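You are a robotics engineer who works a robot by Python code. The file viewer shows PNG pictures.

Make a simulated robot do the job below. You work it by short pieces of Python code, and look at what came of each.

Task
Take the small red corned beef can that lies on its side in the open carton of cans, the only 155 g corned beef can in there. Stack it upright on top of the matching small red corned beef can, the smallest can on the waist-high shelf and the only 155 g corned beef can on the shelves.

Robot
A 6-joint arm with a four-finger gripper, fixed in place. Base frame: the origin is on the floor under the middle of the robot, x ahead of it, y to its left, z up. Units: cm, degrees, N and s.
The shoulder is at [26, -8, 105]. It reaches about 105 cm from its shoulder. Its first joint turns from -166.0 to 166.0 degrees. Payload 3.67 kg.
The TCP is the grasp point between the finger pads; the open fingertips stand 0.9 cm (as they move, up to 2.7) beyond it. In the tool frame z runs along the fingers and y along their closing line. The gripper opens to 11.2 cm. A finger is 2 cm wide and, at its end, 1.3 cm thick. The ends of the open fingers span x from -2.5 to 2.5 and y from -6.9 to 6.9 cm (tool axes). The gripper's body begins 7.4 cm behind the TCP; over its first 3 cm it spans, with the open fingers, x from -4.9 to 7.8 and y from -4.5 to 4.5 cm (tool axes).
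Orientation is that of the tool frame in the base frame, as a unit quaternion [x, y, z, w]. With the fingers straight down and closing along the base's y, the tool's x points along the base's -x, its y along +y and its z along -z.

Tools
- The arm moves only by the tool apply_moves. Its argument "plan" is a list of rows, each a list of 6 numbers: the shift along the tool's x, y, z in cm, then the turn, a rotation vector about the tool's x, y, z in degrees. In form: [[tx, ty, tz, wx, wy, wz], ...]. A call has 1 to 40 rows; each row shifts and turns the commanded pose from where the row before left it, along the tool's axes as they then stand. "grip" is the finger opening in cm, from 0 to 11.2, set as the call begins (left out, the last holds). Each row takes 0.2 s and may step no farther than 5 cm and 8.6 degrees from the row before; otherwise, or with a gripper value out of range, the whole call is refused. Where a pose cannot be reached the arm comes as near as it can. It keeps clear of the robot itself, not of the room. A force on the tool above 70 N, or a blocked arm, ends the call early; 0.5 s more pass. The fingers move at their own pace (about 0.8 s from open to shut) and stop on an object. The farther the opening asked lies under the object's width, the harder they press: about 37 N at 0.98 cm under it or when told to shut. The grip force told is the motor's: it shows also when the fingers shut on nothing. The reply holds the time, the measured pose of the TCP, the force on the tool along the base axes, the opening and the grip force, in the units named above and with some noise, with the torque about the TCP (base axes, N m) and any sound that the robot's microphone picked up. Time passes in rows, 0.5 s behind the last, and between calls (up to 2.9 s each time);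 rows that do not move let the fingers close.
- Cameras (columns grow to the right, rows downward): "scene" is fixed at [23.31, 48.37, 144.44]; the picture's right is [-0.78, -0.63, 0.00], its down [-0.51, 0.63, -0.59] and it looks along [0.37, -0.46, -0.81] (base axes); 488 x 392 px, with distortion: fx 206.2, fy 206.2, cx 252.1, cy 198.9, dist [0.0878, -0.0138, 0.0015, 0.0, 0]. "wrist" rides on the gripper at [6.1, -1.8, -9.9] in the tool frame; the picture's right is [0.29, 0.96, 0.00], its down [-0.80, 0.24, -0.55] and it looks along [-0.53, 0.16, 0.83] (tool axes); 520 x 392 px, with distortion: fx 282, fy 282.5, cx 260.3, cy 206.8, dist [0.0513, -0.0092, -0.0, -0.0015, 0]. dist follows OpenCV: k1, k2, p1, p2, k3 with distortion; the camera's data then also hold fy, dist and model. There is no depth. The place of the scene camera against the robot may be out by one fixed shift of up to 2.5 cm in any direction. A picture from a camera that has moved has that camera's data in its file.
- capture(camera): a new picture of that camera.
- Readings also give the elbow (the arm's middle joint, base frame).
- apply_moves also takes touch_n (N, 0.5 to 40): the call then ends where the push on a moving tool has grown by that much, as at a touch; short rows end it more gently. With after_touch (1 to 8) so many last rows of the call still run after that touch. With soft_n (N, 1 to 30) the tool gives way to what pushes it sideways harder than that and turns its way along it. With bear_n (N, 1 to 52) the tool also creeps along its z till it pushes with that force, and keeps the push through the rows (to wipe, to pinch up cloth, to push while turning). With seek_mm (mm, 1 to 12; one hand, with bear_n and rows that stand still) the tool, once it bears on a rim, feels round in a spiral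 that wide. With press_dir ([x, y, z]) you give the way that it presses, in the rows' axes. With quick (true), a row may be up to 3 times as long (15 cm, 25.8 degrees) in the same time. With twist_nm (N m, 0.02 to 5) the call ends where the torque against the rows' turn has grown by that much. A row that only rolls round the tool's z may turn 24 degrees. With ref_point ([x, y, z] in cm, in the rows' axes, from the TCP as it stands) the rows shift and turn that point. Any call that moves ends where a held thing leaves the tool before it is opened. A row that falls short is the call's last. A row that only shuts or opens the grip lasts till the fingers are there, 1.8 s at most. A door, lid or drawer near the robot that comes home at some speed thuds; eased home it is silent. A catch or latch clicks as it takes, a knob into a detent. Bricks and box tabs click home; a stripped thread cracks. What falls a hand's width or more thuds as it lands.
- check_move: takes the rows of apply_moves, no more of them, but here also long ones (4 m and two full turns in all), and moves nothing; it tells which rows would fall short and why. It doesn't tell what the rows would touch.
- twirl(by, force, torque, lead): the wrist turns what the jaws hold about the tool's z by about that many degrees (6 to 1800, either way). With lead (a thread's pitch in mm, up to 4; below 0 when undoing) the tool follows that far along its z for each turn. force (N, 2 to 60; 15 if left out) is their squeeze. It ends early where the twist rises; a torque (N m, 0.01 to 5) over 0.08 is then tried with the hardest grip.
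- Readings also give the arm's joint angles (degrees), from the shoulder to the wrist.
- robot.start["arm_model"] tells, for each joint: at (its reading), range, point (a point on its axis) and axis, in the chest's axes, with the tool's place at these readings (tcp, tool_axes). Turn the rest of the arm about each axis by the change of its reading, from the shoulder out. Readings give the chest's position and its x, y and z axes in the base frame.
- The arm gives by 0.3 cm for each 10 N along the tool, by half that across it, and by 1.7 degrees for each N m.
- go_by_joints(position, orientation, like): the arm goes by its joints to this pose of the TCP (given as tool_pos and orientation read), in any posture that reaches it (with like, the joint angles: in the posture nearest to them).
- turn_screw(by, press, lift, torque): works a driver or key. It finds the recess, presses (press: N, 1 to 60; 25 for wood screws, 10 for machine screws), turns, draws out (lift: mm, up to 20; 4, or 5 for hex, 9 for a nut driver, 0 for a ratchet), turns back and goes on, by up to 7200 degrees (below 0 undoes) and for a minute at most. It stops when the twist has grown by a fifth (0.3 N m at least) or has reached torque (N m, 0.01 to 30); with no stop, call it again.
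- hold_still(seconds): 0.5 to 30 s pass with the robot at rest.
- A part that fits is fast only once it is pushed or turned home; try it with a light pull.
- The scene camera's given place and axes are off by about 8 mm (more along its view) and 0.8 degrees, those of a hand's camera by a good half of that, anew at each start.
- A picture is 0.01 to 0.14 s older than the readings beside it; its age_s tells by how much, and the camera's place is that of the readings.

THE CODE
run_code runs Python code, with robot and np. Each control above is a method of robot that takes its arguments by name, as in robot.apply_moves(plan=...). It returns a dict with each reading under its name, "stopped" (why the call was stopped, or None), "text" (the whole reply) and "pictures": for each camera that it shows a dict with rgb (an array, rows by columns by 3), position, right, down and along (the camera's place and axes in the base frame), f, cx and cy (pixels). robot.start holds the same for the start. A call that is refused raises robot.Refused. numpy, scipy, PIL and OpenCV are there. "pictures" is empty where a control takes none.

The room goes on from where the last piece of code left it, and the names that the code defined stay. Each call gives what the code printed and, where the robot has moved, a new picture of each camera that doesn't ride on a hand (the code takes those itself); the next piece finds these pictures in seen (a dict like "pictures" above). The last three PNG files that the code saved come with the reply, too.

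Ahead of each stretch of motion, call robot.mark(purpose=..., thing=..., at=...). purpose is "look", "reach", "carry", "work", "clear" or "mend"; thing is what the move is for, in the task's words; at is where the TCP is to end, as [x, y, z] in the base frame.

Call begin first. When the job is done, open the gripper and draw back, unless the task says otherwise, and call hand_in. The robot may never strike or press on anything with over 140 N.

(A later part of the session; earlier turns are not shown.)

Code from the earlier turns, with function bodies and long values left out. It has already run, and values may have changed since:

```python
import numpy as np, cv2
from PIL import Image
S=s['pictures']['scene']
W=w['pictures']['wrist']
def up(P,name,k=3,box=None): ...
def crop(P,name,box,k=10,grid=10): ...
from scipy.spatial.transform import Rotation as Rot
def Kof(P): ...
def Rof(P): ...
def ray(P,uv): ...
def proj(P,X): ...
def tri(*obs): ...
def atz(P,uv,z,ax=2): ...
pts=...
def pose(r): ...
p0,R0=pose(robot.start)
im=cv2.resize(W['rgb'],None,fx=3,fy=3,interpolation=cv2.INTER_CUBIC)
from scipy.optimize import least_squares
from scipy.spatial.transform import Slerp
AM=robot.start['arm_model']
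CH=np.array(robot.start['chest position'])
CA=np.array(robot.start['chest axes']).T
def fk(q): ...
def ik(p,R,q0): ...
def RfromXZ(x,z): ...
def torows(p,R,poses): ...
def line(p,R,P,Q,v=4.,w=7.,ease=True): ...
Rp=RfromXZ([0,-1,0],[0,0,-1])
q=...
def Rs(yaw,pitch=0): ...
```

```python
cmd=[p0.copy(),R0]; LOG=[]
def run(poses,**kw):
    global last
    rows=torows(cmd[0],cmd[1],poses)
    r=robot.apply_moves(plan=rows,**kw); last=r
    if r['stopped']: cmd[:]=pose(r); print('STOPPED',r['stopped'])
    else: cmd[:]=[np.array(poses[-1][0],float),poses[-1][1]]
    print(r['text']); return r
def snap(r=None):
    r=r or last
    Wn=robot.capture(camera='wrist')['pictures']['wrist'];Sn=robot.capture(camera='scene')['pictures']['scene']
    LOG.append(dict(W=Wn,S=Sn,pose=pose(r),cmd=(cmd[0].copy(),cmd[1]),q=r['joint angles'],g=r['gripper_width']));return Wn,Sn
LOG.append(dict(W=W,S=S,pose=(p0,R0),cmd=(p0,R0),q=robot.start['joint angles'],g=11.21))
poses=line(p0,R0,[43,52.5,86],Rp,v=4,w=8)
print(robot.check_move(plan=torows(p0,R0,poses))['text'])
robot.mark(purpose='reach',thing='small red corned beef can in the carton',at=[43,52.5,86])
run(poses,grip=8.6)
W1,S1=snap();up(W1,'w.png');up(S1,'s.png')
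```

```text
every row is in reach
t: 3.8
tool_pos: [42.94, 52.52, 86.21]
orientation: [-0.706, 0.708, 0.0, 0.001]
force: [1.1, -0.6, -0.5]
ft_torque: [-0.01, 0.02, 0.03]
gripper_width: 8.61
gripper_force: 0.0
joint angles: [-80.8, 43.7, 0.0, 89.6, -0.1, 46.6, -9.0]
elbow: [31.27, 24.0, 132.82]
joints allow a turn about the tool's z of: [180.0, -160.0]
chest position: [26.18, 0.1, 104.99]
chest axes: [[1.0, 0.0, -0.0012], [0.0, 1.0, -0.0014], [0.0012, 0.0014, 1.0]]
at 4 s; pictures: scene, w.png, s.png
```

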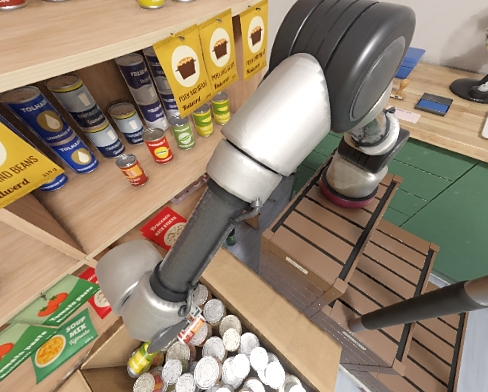

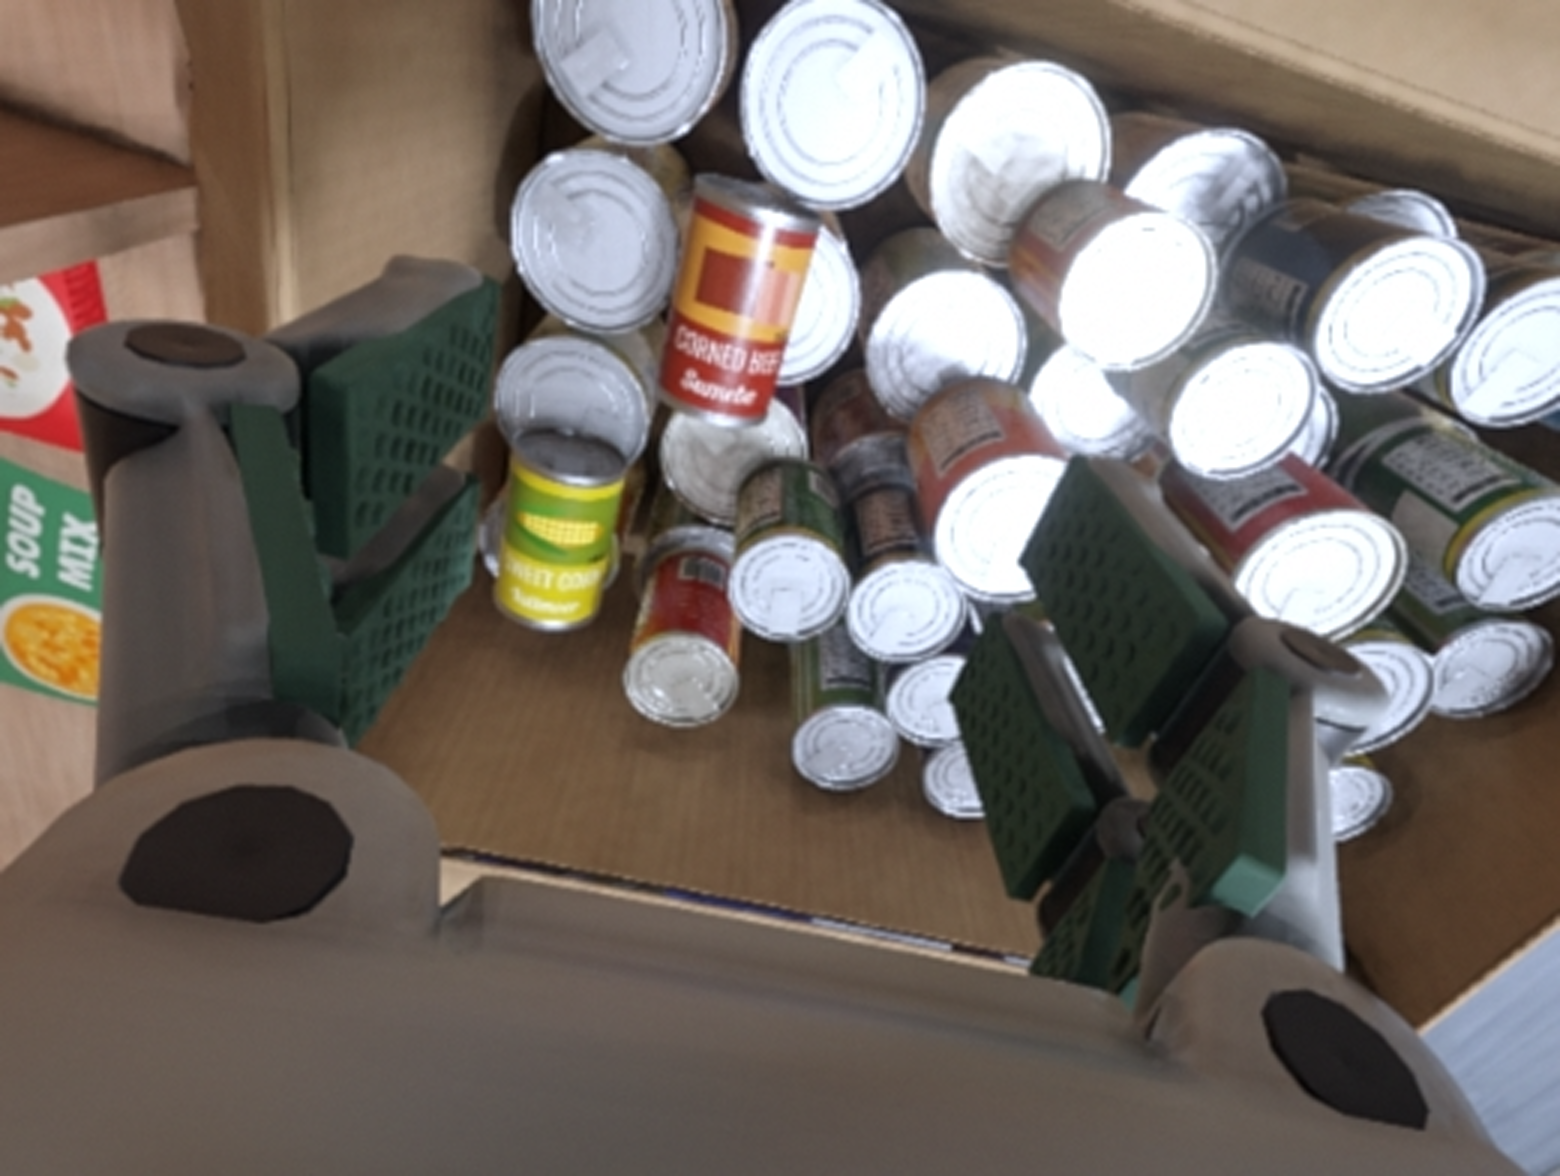

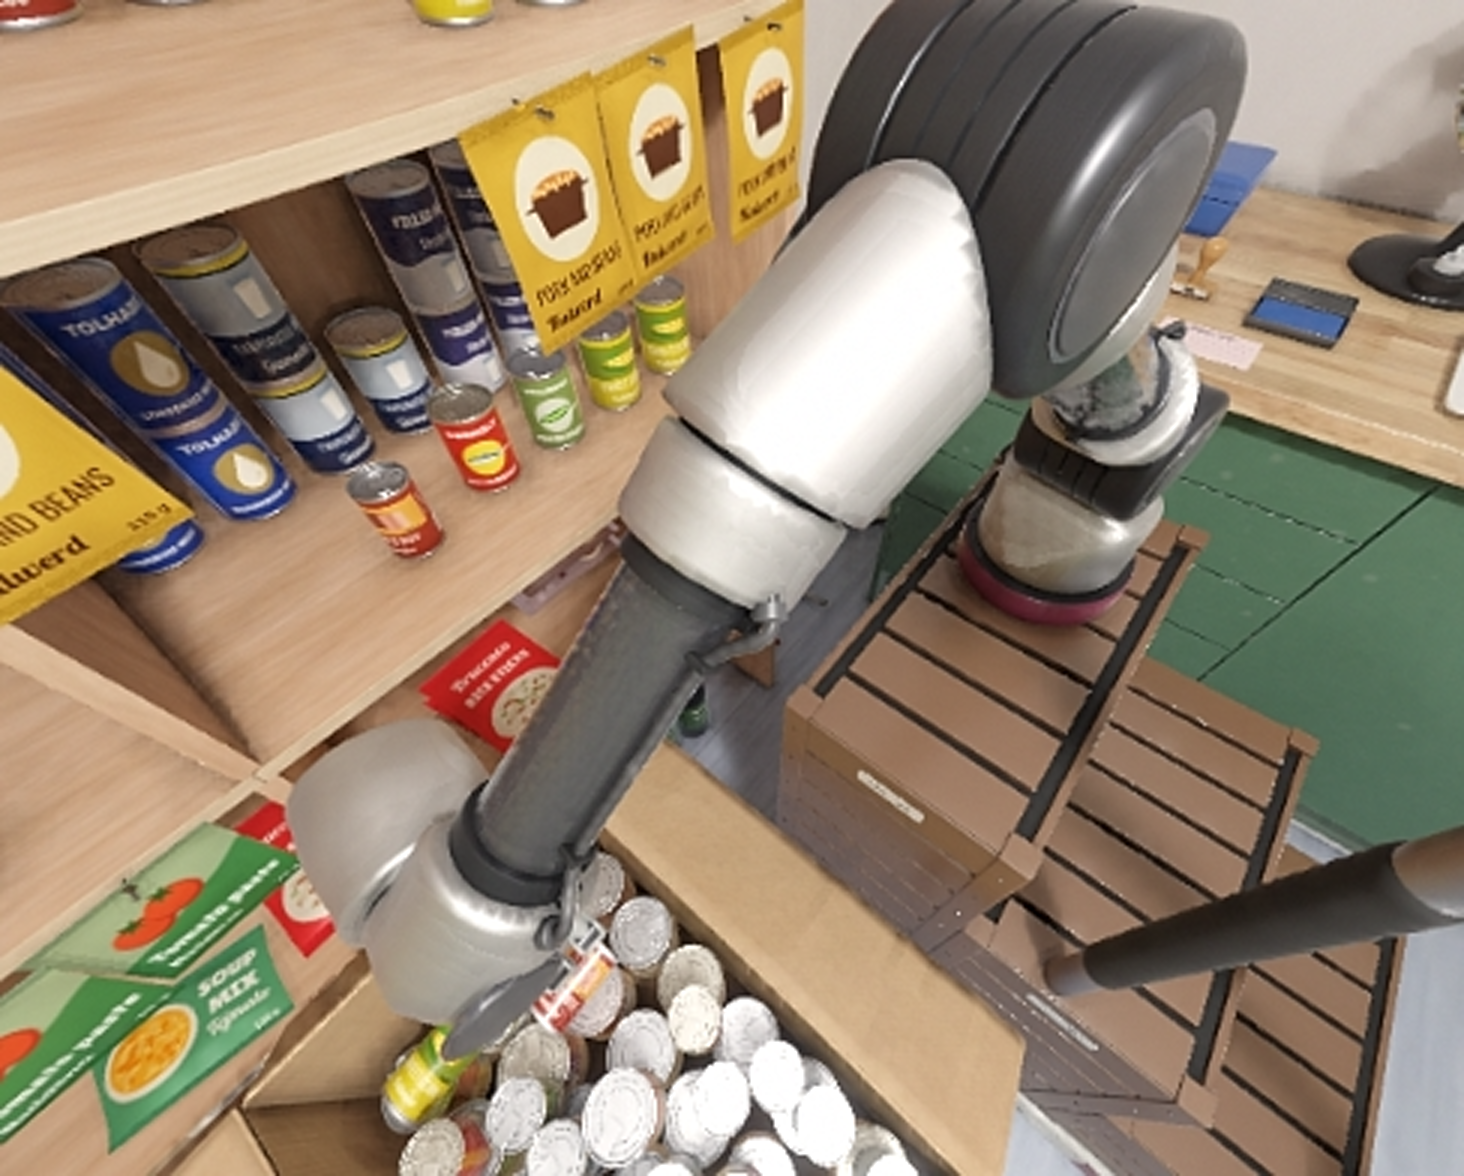

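```python
crop(W1,'a.png',(190,35,310,165),k=9)
crop(W,'b.png',(280,0,520,190),k=6,grid=20)
print({k:v for k,v in W1.items() if k!='rgb'})
prs={'lid A':((333,142.5),(197.5,80)),'lid B':((357.5,149),(190.5,134)),'green':((396.5,121.5),(263,194.5)),'red':((412.5,141),(226.7,226)),'g2':((440.5,109),(281,248.5)),'b1':((409,98),(302,203)),'can':((346,123.5),(247,100))}
for k,(a,b) in prs.items(): print(k,tri((W,a),(W1,b)))
```

```text
{'position': array([44.92, 46.5 , 96.01]), 'right': array([-9.582e-01, -2.860e-01, -3.000e-04]), 'down': array([-0.2383,  0.7979,  0.5536]), 'along': array([-0.1581,  0.5306, -0.8328]), 'f': 282.0, 'cx': 260.3, 'cy': 206.8, 'fy': 282.5, 'dist': array([ 0.0513, -0.0092, -0.    , -0.0015,  0.    ]), 'model': 'radial', 'age_s': 0.124}
lid A (array([51.28, 56.61, 51.35]), [0.25, 0.25])
lid B (array([51.45, 65.56, 49.61]), [0.17, 0.17])
green (array([38.6 , 66.29, 61.47]), [0.07, 0.07])
red (array([42.19, 73.72, 60.77]), [0.17, 0.17])
g2 (array([32.95, 74.75, 61.94]), [0.16, 0.16])
b1 (array([32.76, 66.01, 61.53]), [0.07, 0.07])
can (array([43.9 , 56.11, 55.76]), [0.18, 0.18])
at 4 s; pictures: a.png, b.png
```

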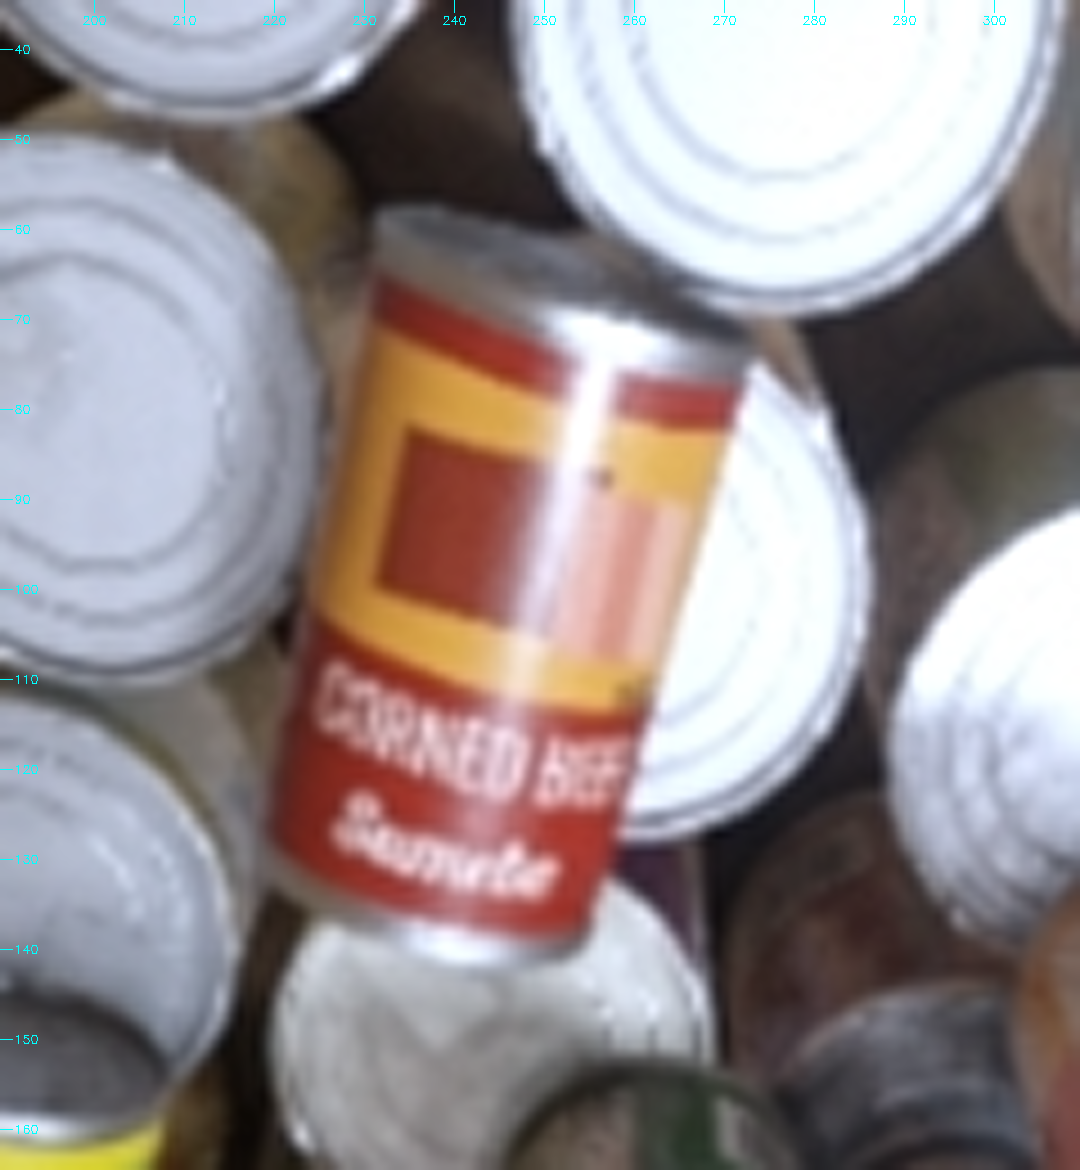

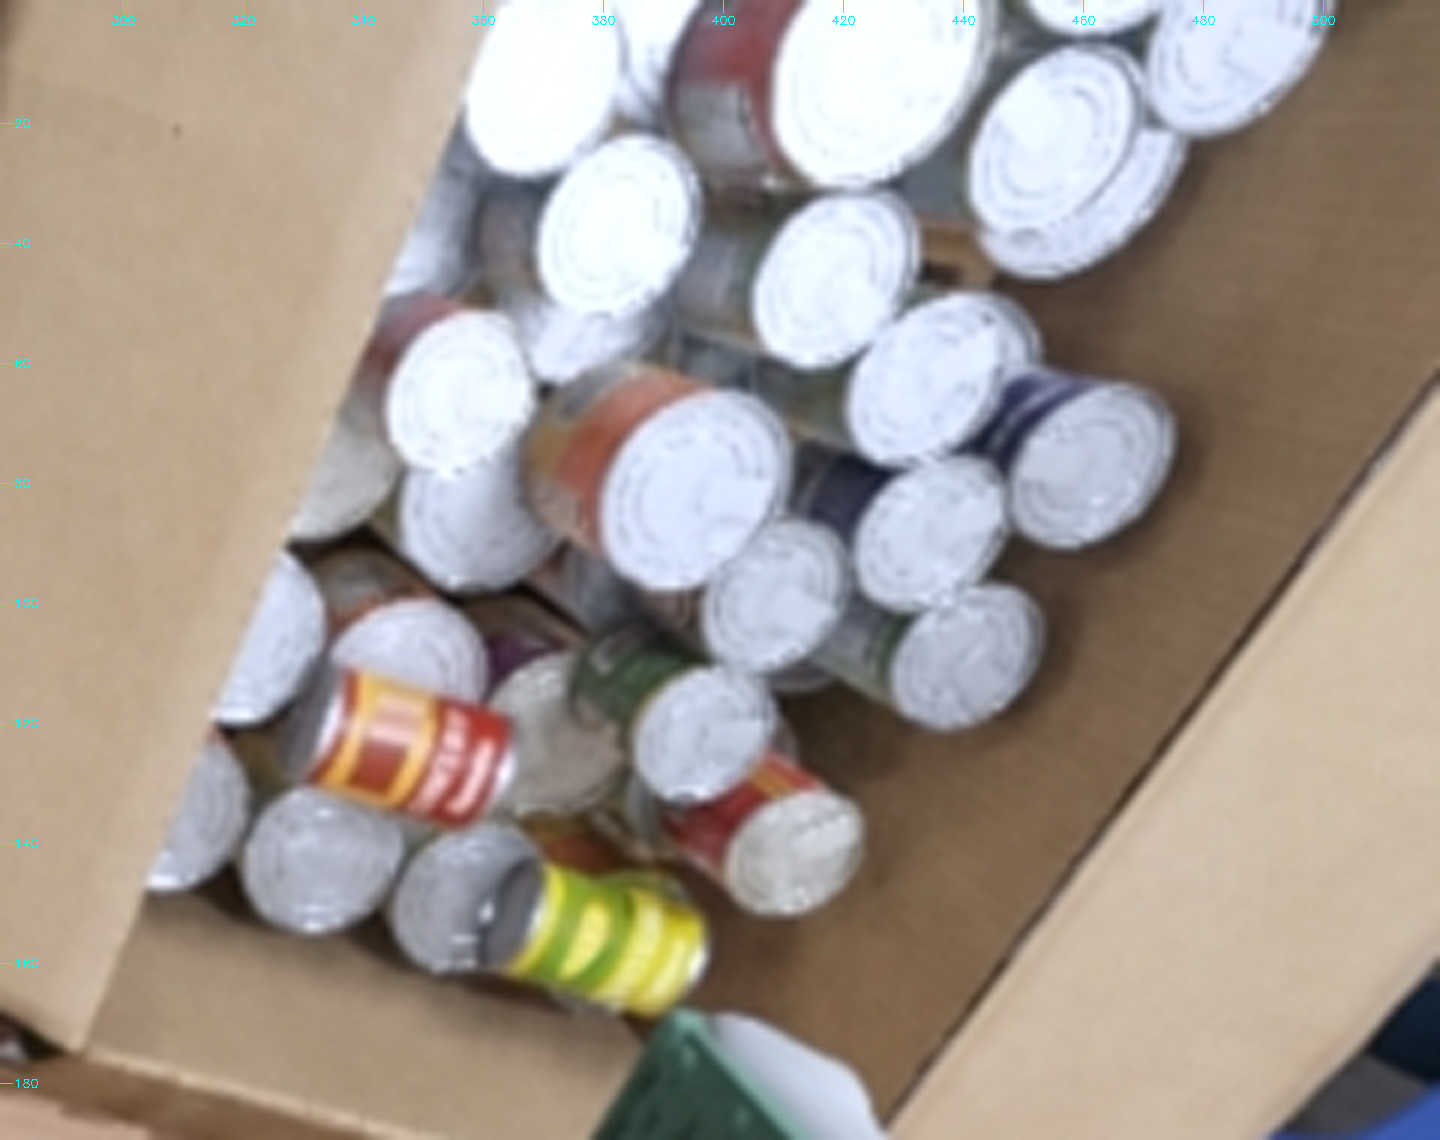

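```python
def cropim(P,box,k=10,grid=10,gain=1):
    im=np.ascontiguousarray(P['rgb'][box[1]:box[3],box[0]:box[2]])
    if gain!=1: im=(255*(im/255.)**(1/gain)).astype(np.uint8)
    im=cv2.resize(im,None,fx=k,fy=k,interpolation=cv2.INTER_CUBIC)
    for x in range((box[0]//grid+1)*grid,box[2],grid):
        X=int((x-box[0]+.5)*k); cv2.line(im,(X,0),(X,12),(0,255,255),1); cv2.putText(im,str(x),(X-12,24),0,.4,(0,255,255),1)
    for y in range((box[1]//grid+1)*grid,box[3],grid):
        Y=int((y-box[1]+.5)*k); cv2.line(im,(0,Y),(12,Y),(0,255,255),1); cv2.putText(im,str(y),(14,Y+4),0,.4,(0,255,255),1)
    return im
Image.fromarray(np.hstack([cropim(W,(80,70,150,220),8),cropim(W,(335,150,425,300),8,gain=1.5)])).save('a.png')
Image.fromarray(np.hstack([cropim(W1,(120,70,190,220),8,gain=1.5),cropim(W1,(300,140,390,290),8,gain=1.5)])).save('b.png')
crop(S,'c.png',(225,85,345,195),k=10)
```

```text
at 4 s; pictures: a.png, b.png, c.png
```

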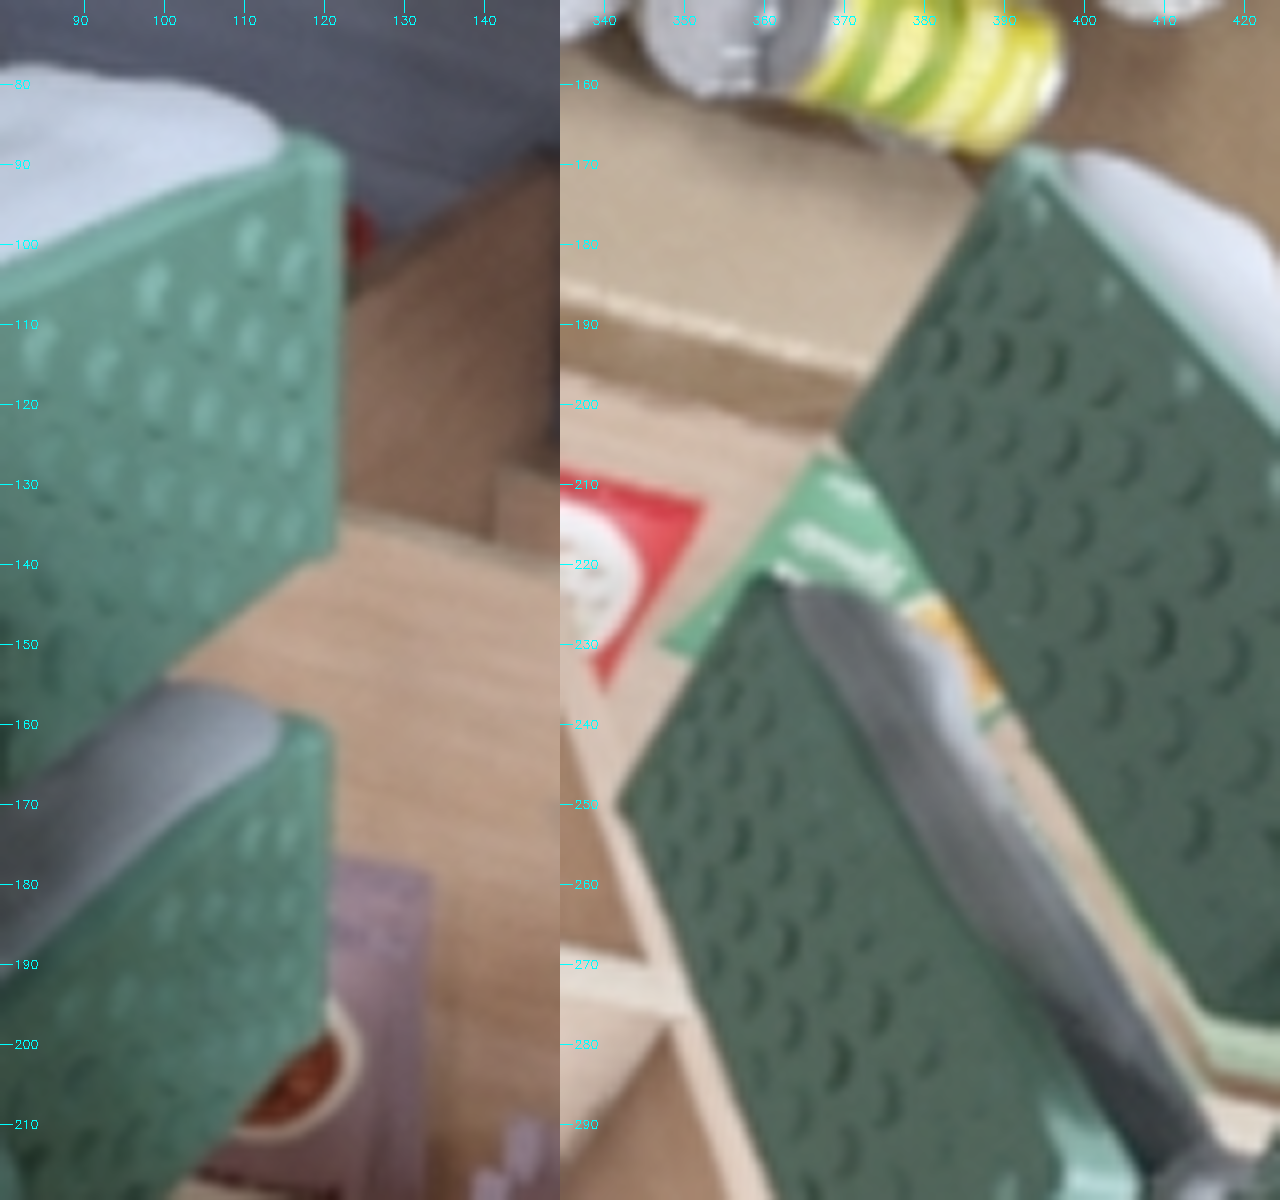

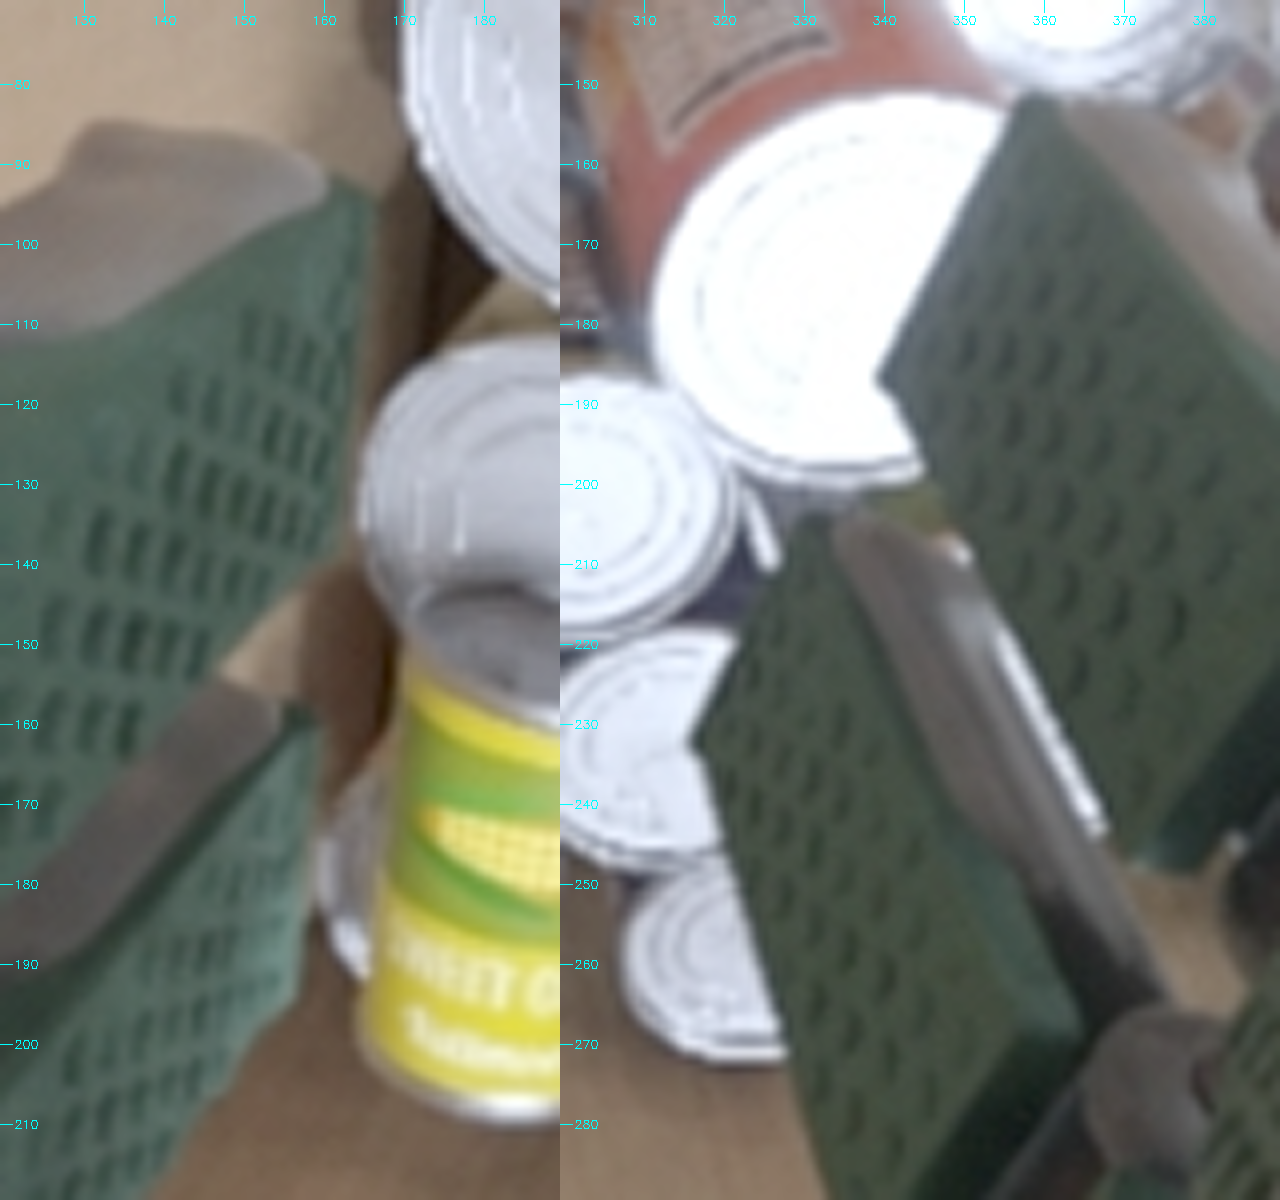

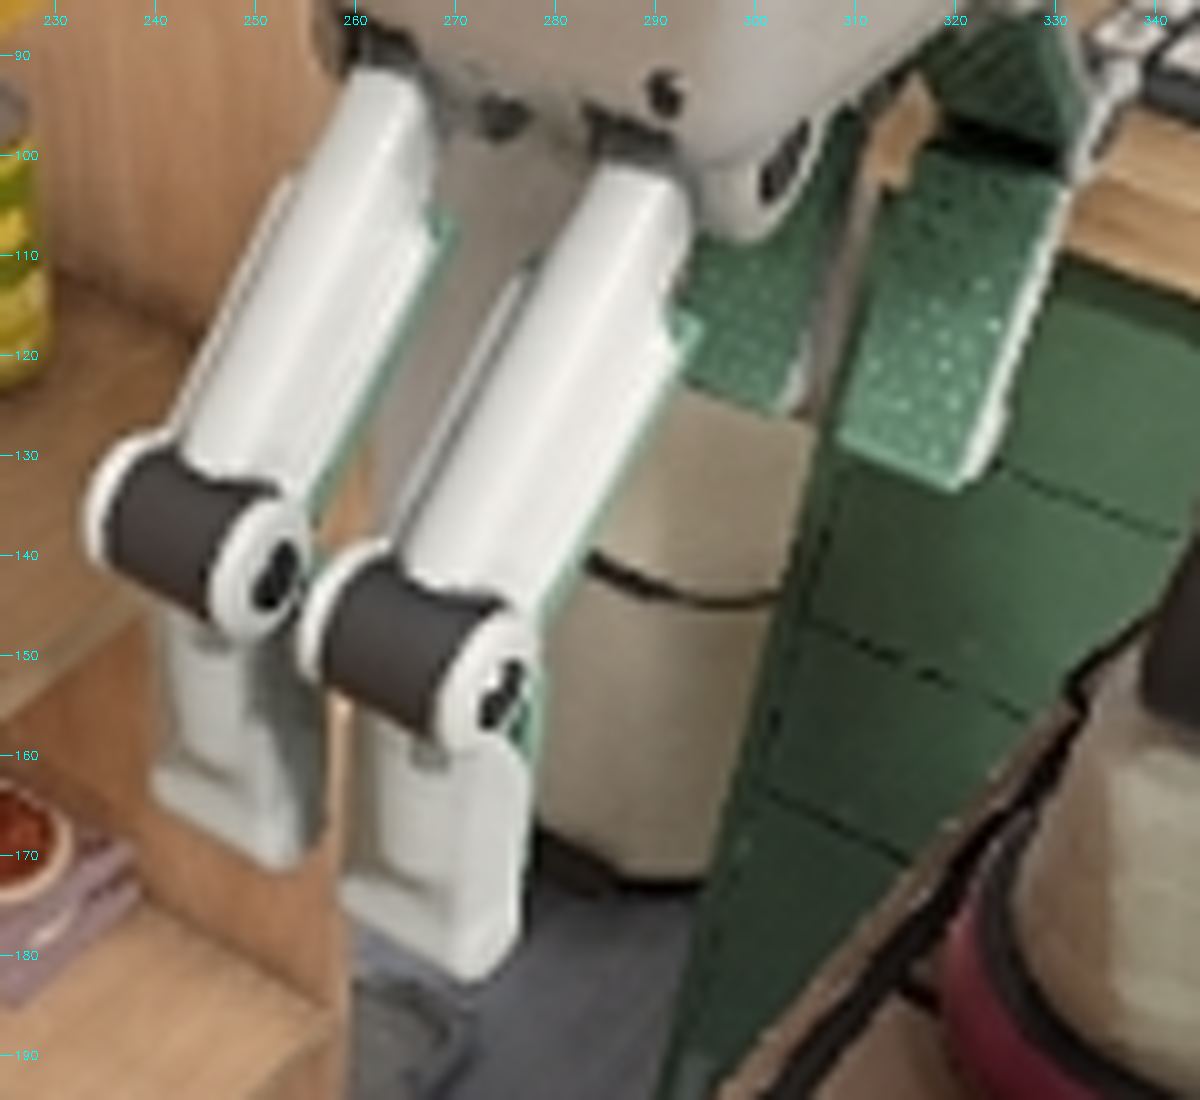

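```python
from scipy.ndimage import map_coordinates, gaussian_filter
def circ(c,r,n=48,ax=(0,0,1)):
    ax=np.array(ax,float);ax/=np.linalg.norm(ax);a=np.cross(ax,[1,0,0] if abs(ax[0])<.9 else [0,1,0]);a/=np.linalg.norm(a);b=np.cross(ax,a)
    t=np.linspace(0,2*np.pi,n,endpoint=False);return np.array(c)+r*(np.outer(np.cos(t),a)+np.outer(np.sin(t),b))
def fitlid(P,uv,z,r,rng=3):
    g=P['rgb'].astype(float)[...,2]
    c=atz(P,uv,z).astype(float);x=np.array([c[0],c[1],r])
    for it in range(4):
        U=proj(P,circ([x[0],x[1],z],x[2]));T=np.roll(U,-1,0)-np.roll(U,1,0);N=np.c_[T[:,1],-T[:,0]];N/=np.linalg.norm(N,axis=1)[:,None]
        N*=np.sign(((U-U.mean(0))*N).sum(1))[:,None]
        s=np.arange(-rng,rng+.01,.1);Q=U[:,None]+s[None,:,None]*N[:,None]
        f=lambda Q:map_coordinates(g,[Q[...,1],Q[...,0]],order=3,mode='nearest')
        G=f(Q-.8*N[:,None])-f(Q+.8*N[:,None]);j=G.argmax(1);E=Q[np.arange(len(j)),j];w=np.clip(G.max(1)/60,0,1)*(j>0)*(j<len(s)-1)
        rr=least_squares(lambda x:w*((proj(P,circ([x[0],x[1],z],x[2]))-E)*N).sum(1),x,loss='cauchy',f_scale=.3);x=rr.x;rng=max(1.5,rng*.7)
    return proj(P,[x[0],x[1],z])[0],x
lids={ # z,r, W, W1, S
'A':(51.5,3.7,(333,142.5),(197.5,80),(180.5,314)),
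'B':(51.5,3.7,(357.5,149),(190.5,135),(162,335.5)),
'C':(51.5,3.7,None,(210,14),(197.5,295)),
'D':(53,3.7,None,(277,33),(213,310.5)),
'green':(61.5,2.65,(396.5,121.5),(263,194.5),(171.5,369)),
'red':(61,2.65,(412,141.5),(226.7,226),None),
'g2':(62,2.65,(440.5,108.5),(281,248.5),None),
'b1':(61.5,2.65,(409,98.5),(302,203),None),
'or':(62,3.6,(395.3,81),None,(207,371)),
'w1':(62,2.65,(356,64.5),(379,96),(231,339.5)),
'w2':(62,2.65,(382.5,37),(413,135.5),None),
'w3':(64,2.65,(370,13),(465,104),(259,357)),
'w4':(62,3.6,(426,11),(441,191),None),
'w5':(62,2.65,(461,77),(447,266),None),
}
OBS={};ims=[cv2.resize(P['rgb'],None,fx=4,fy=4,interpolation=cv2.INTER_CUBIC) for P in (W,W1,S)]
for k,v in lids.items():
    OBS[k]=[]
    for P,uv,im,cam in zip((W,W1,S),v[2:],ims,(0,1,'S')):
        if uv is None or k=='w5': continue
        u,x=fitlid(P,uv,v[0]+(4 if cam=='S' else 0),v[1]);OBS[k].append((cam,u))
        U=proj(P,circ([x[0],x[1],v[0]+(4 if cam=='S' else 0)],x[2]));cv2.polylines(im,[((U+.5)*4).astype(np.int32)],True,(255,0,0),1)
        print(k,cam,u.round(1),x.round(2))
del OBS['w5']
Image.fromarray(ims[0][:800,1100:]).save('a.png');Image.fromarray(ims[1][:1150,600:]).save('b.png');Image.fromarray(ims[2][1080:,480:1250]).save('c.png')
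```

```text
A 0 [333.1 142.7] [51.1  56.78  3.95]
A 1 [197.8  80.2] [51.39 56.4   3.89]
A S [180.6 313.8] [51.68 55.36  3.86]
B 0 [358.4 149.6] [50.96 65.21  4.04]
B 1 [190.3 137.7] [51.18 65.23  4.11]
B S [161.5 336.1] [51.62 63.53  3.92]
C 1 [208.8  12.3] [51.3  48.14  3.93]
C S [197.7 294.5] [51.63 47.21  3.87]
D 1 [277.1  35.1] [42.25 47.86  3.97]
D S [213.1 310. ] [42.75 47.2   3.81]
green 0 [396.9 121.9] [38.63 66.35  2.89]
green 1 [262.  194.6] [38.73 66.42  2.66]
green S [171.4 370.9] [39.48 64.84  2.77]
red 0 [411.8 141.9] [42.32 73.35  2.9 ]
red 1 [226.7 227.1] [42.22 73.97  3.  ]
g2 0 [440.8 109.4] [32.93 74.63  2.87]
g2 1 [280.9 247.6] [33.07 74.73  2.63]
b1 0 [408.9  99.2] [33.   66.07  2.87]
b1 1 [300.9 202.6] [32.92 66.09  2.66]
or 0 [395.4  81.7] [30.42 60.53  3.57]
or S [206.  371.6] [31.56 58.9   3.45]
w1 0 [356.4  65.4] [29.84 50.15  2.78]
w1 1 [378.5  98. ] [29.79 50.06  2.89]
w1 S [231.  338.9] [30.95 49.22  2.71]
w2 0 [382.6  38.1] [23.57 53.07  2.84]
w2 1 [412.6 136.2] [23.52 52.88  2.66]
w3 0 [369.9  13.8] [20.72 47.67  2.54]
w3 1 [465.5 105.6] [21.36 48.03  2.72]
w3 S [258.6 358.1] [21.68 47.45  2.62]
w4 0 [426.8   9.4] [16.73 59.14  3.63]
w4 1 [438.5 194.3] [15.4  59.12  3.73]
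at 4 s; pictures: a.png, b.png, c.png
```

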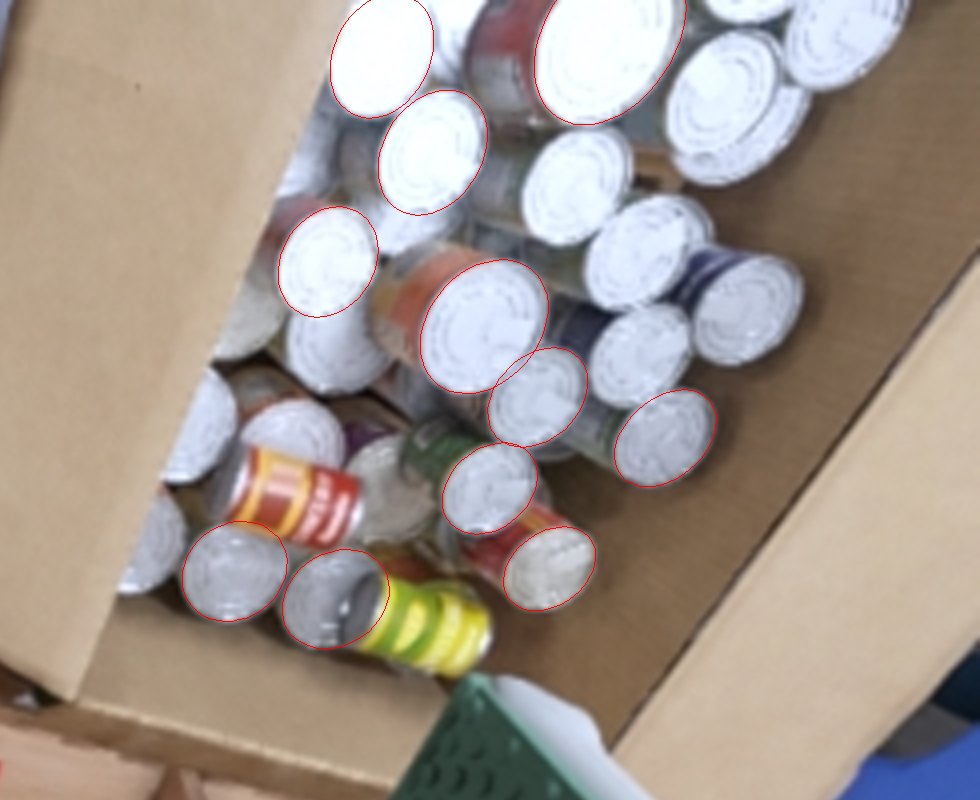

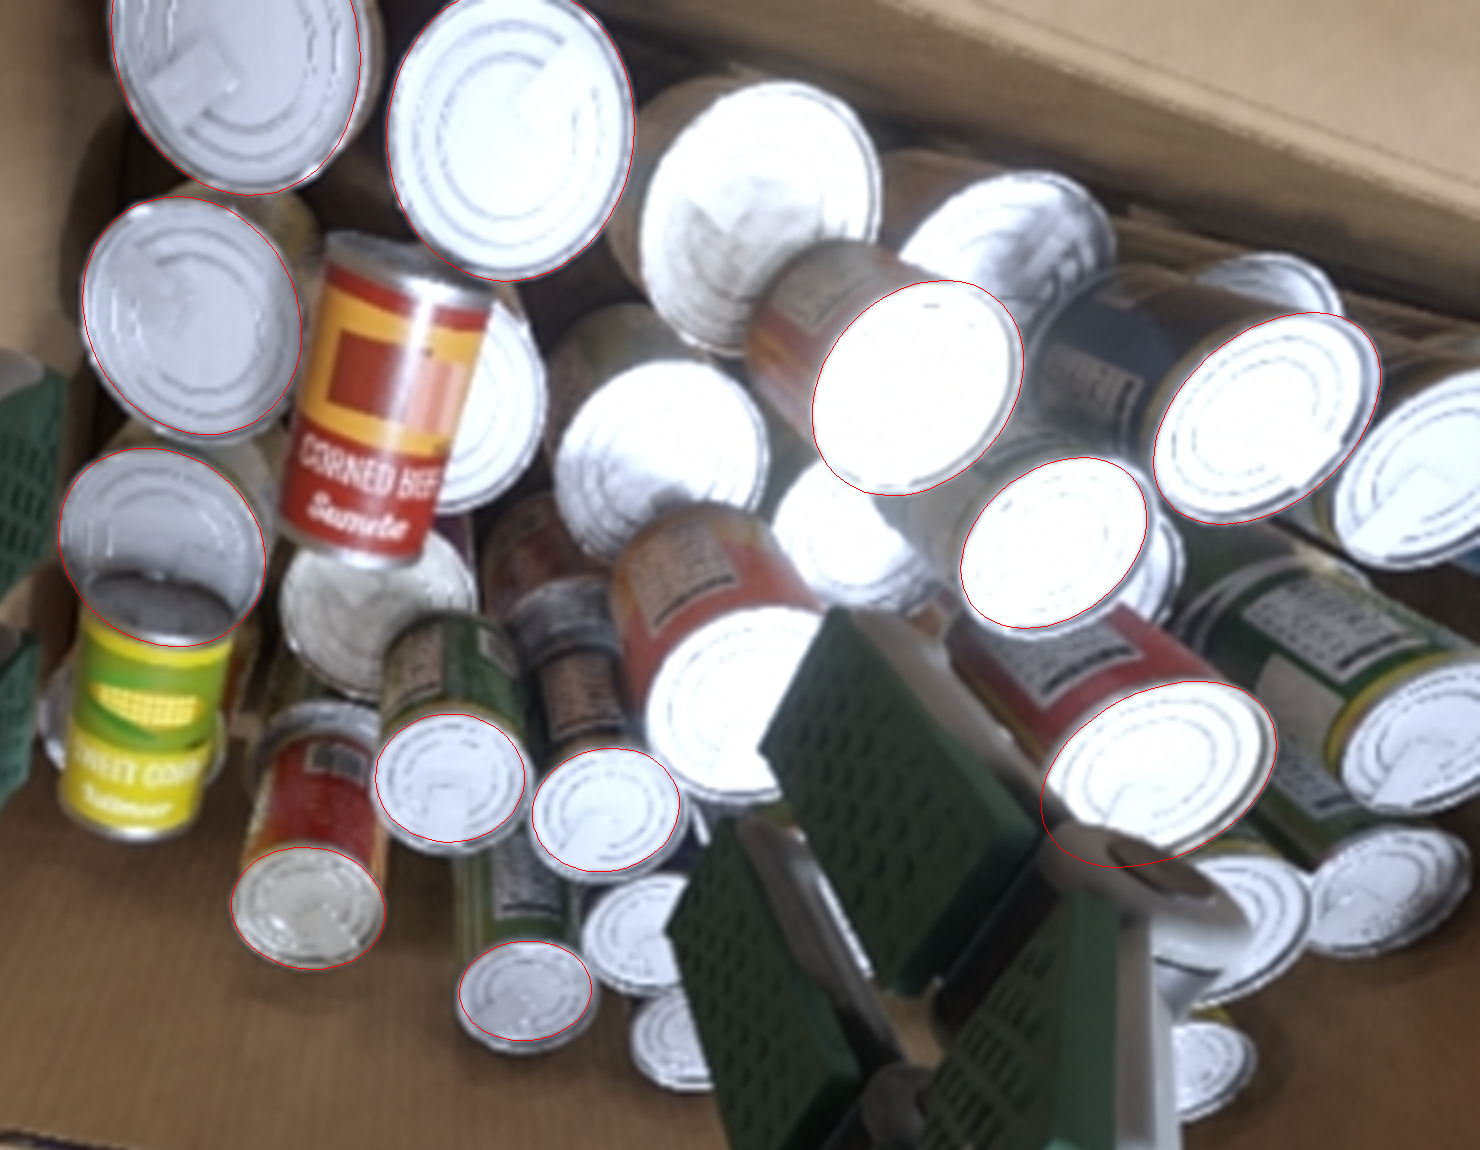

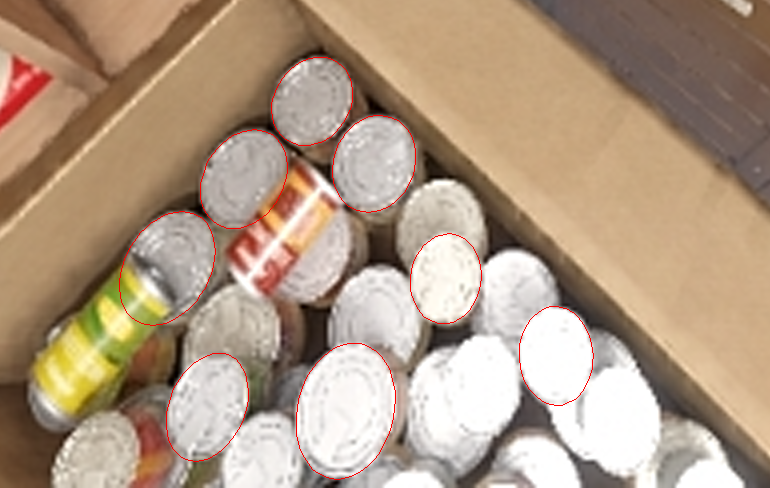

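```python
crop(S,'a.png',(60,190,280,330),k=7)
crop(W,'b.png',(200,60,380,290),k=6)
crop(W1,'c.png',(0,0,130,250),k=5)
```

```text
at 4 s; pictures: a.png, b.png, c.png
```

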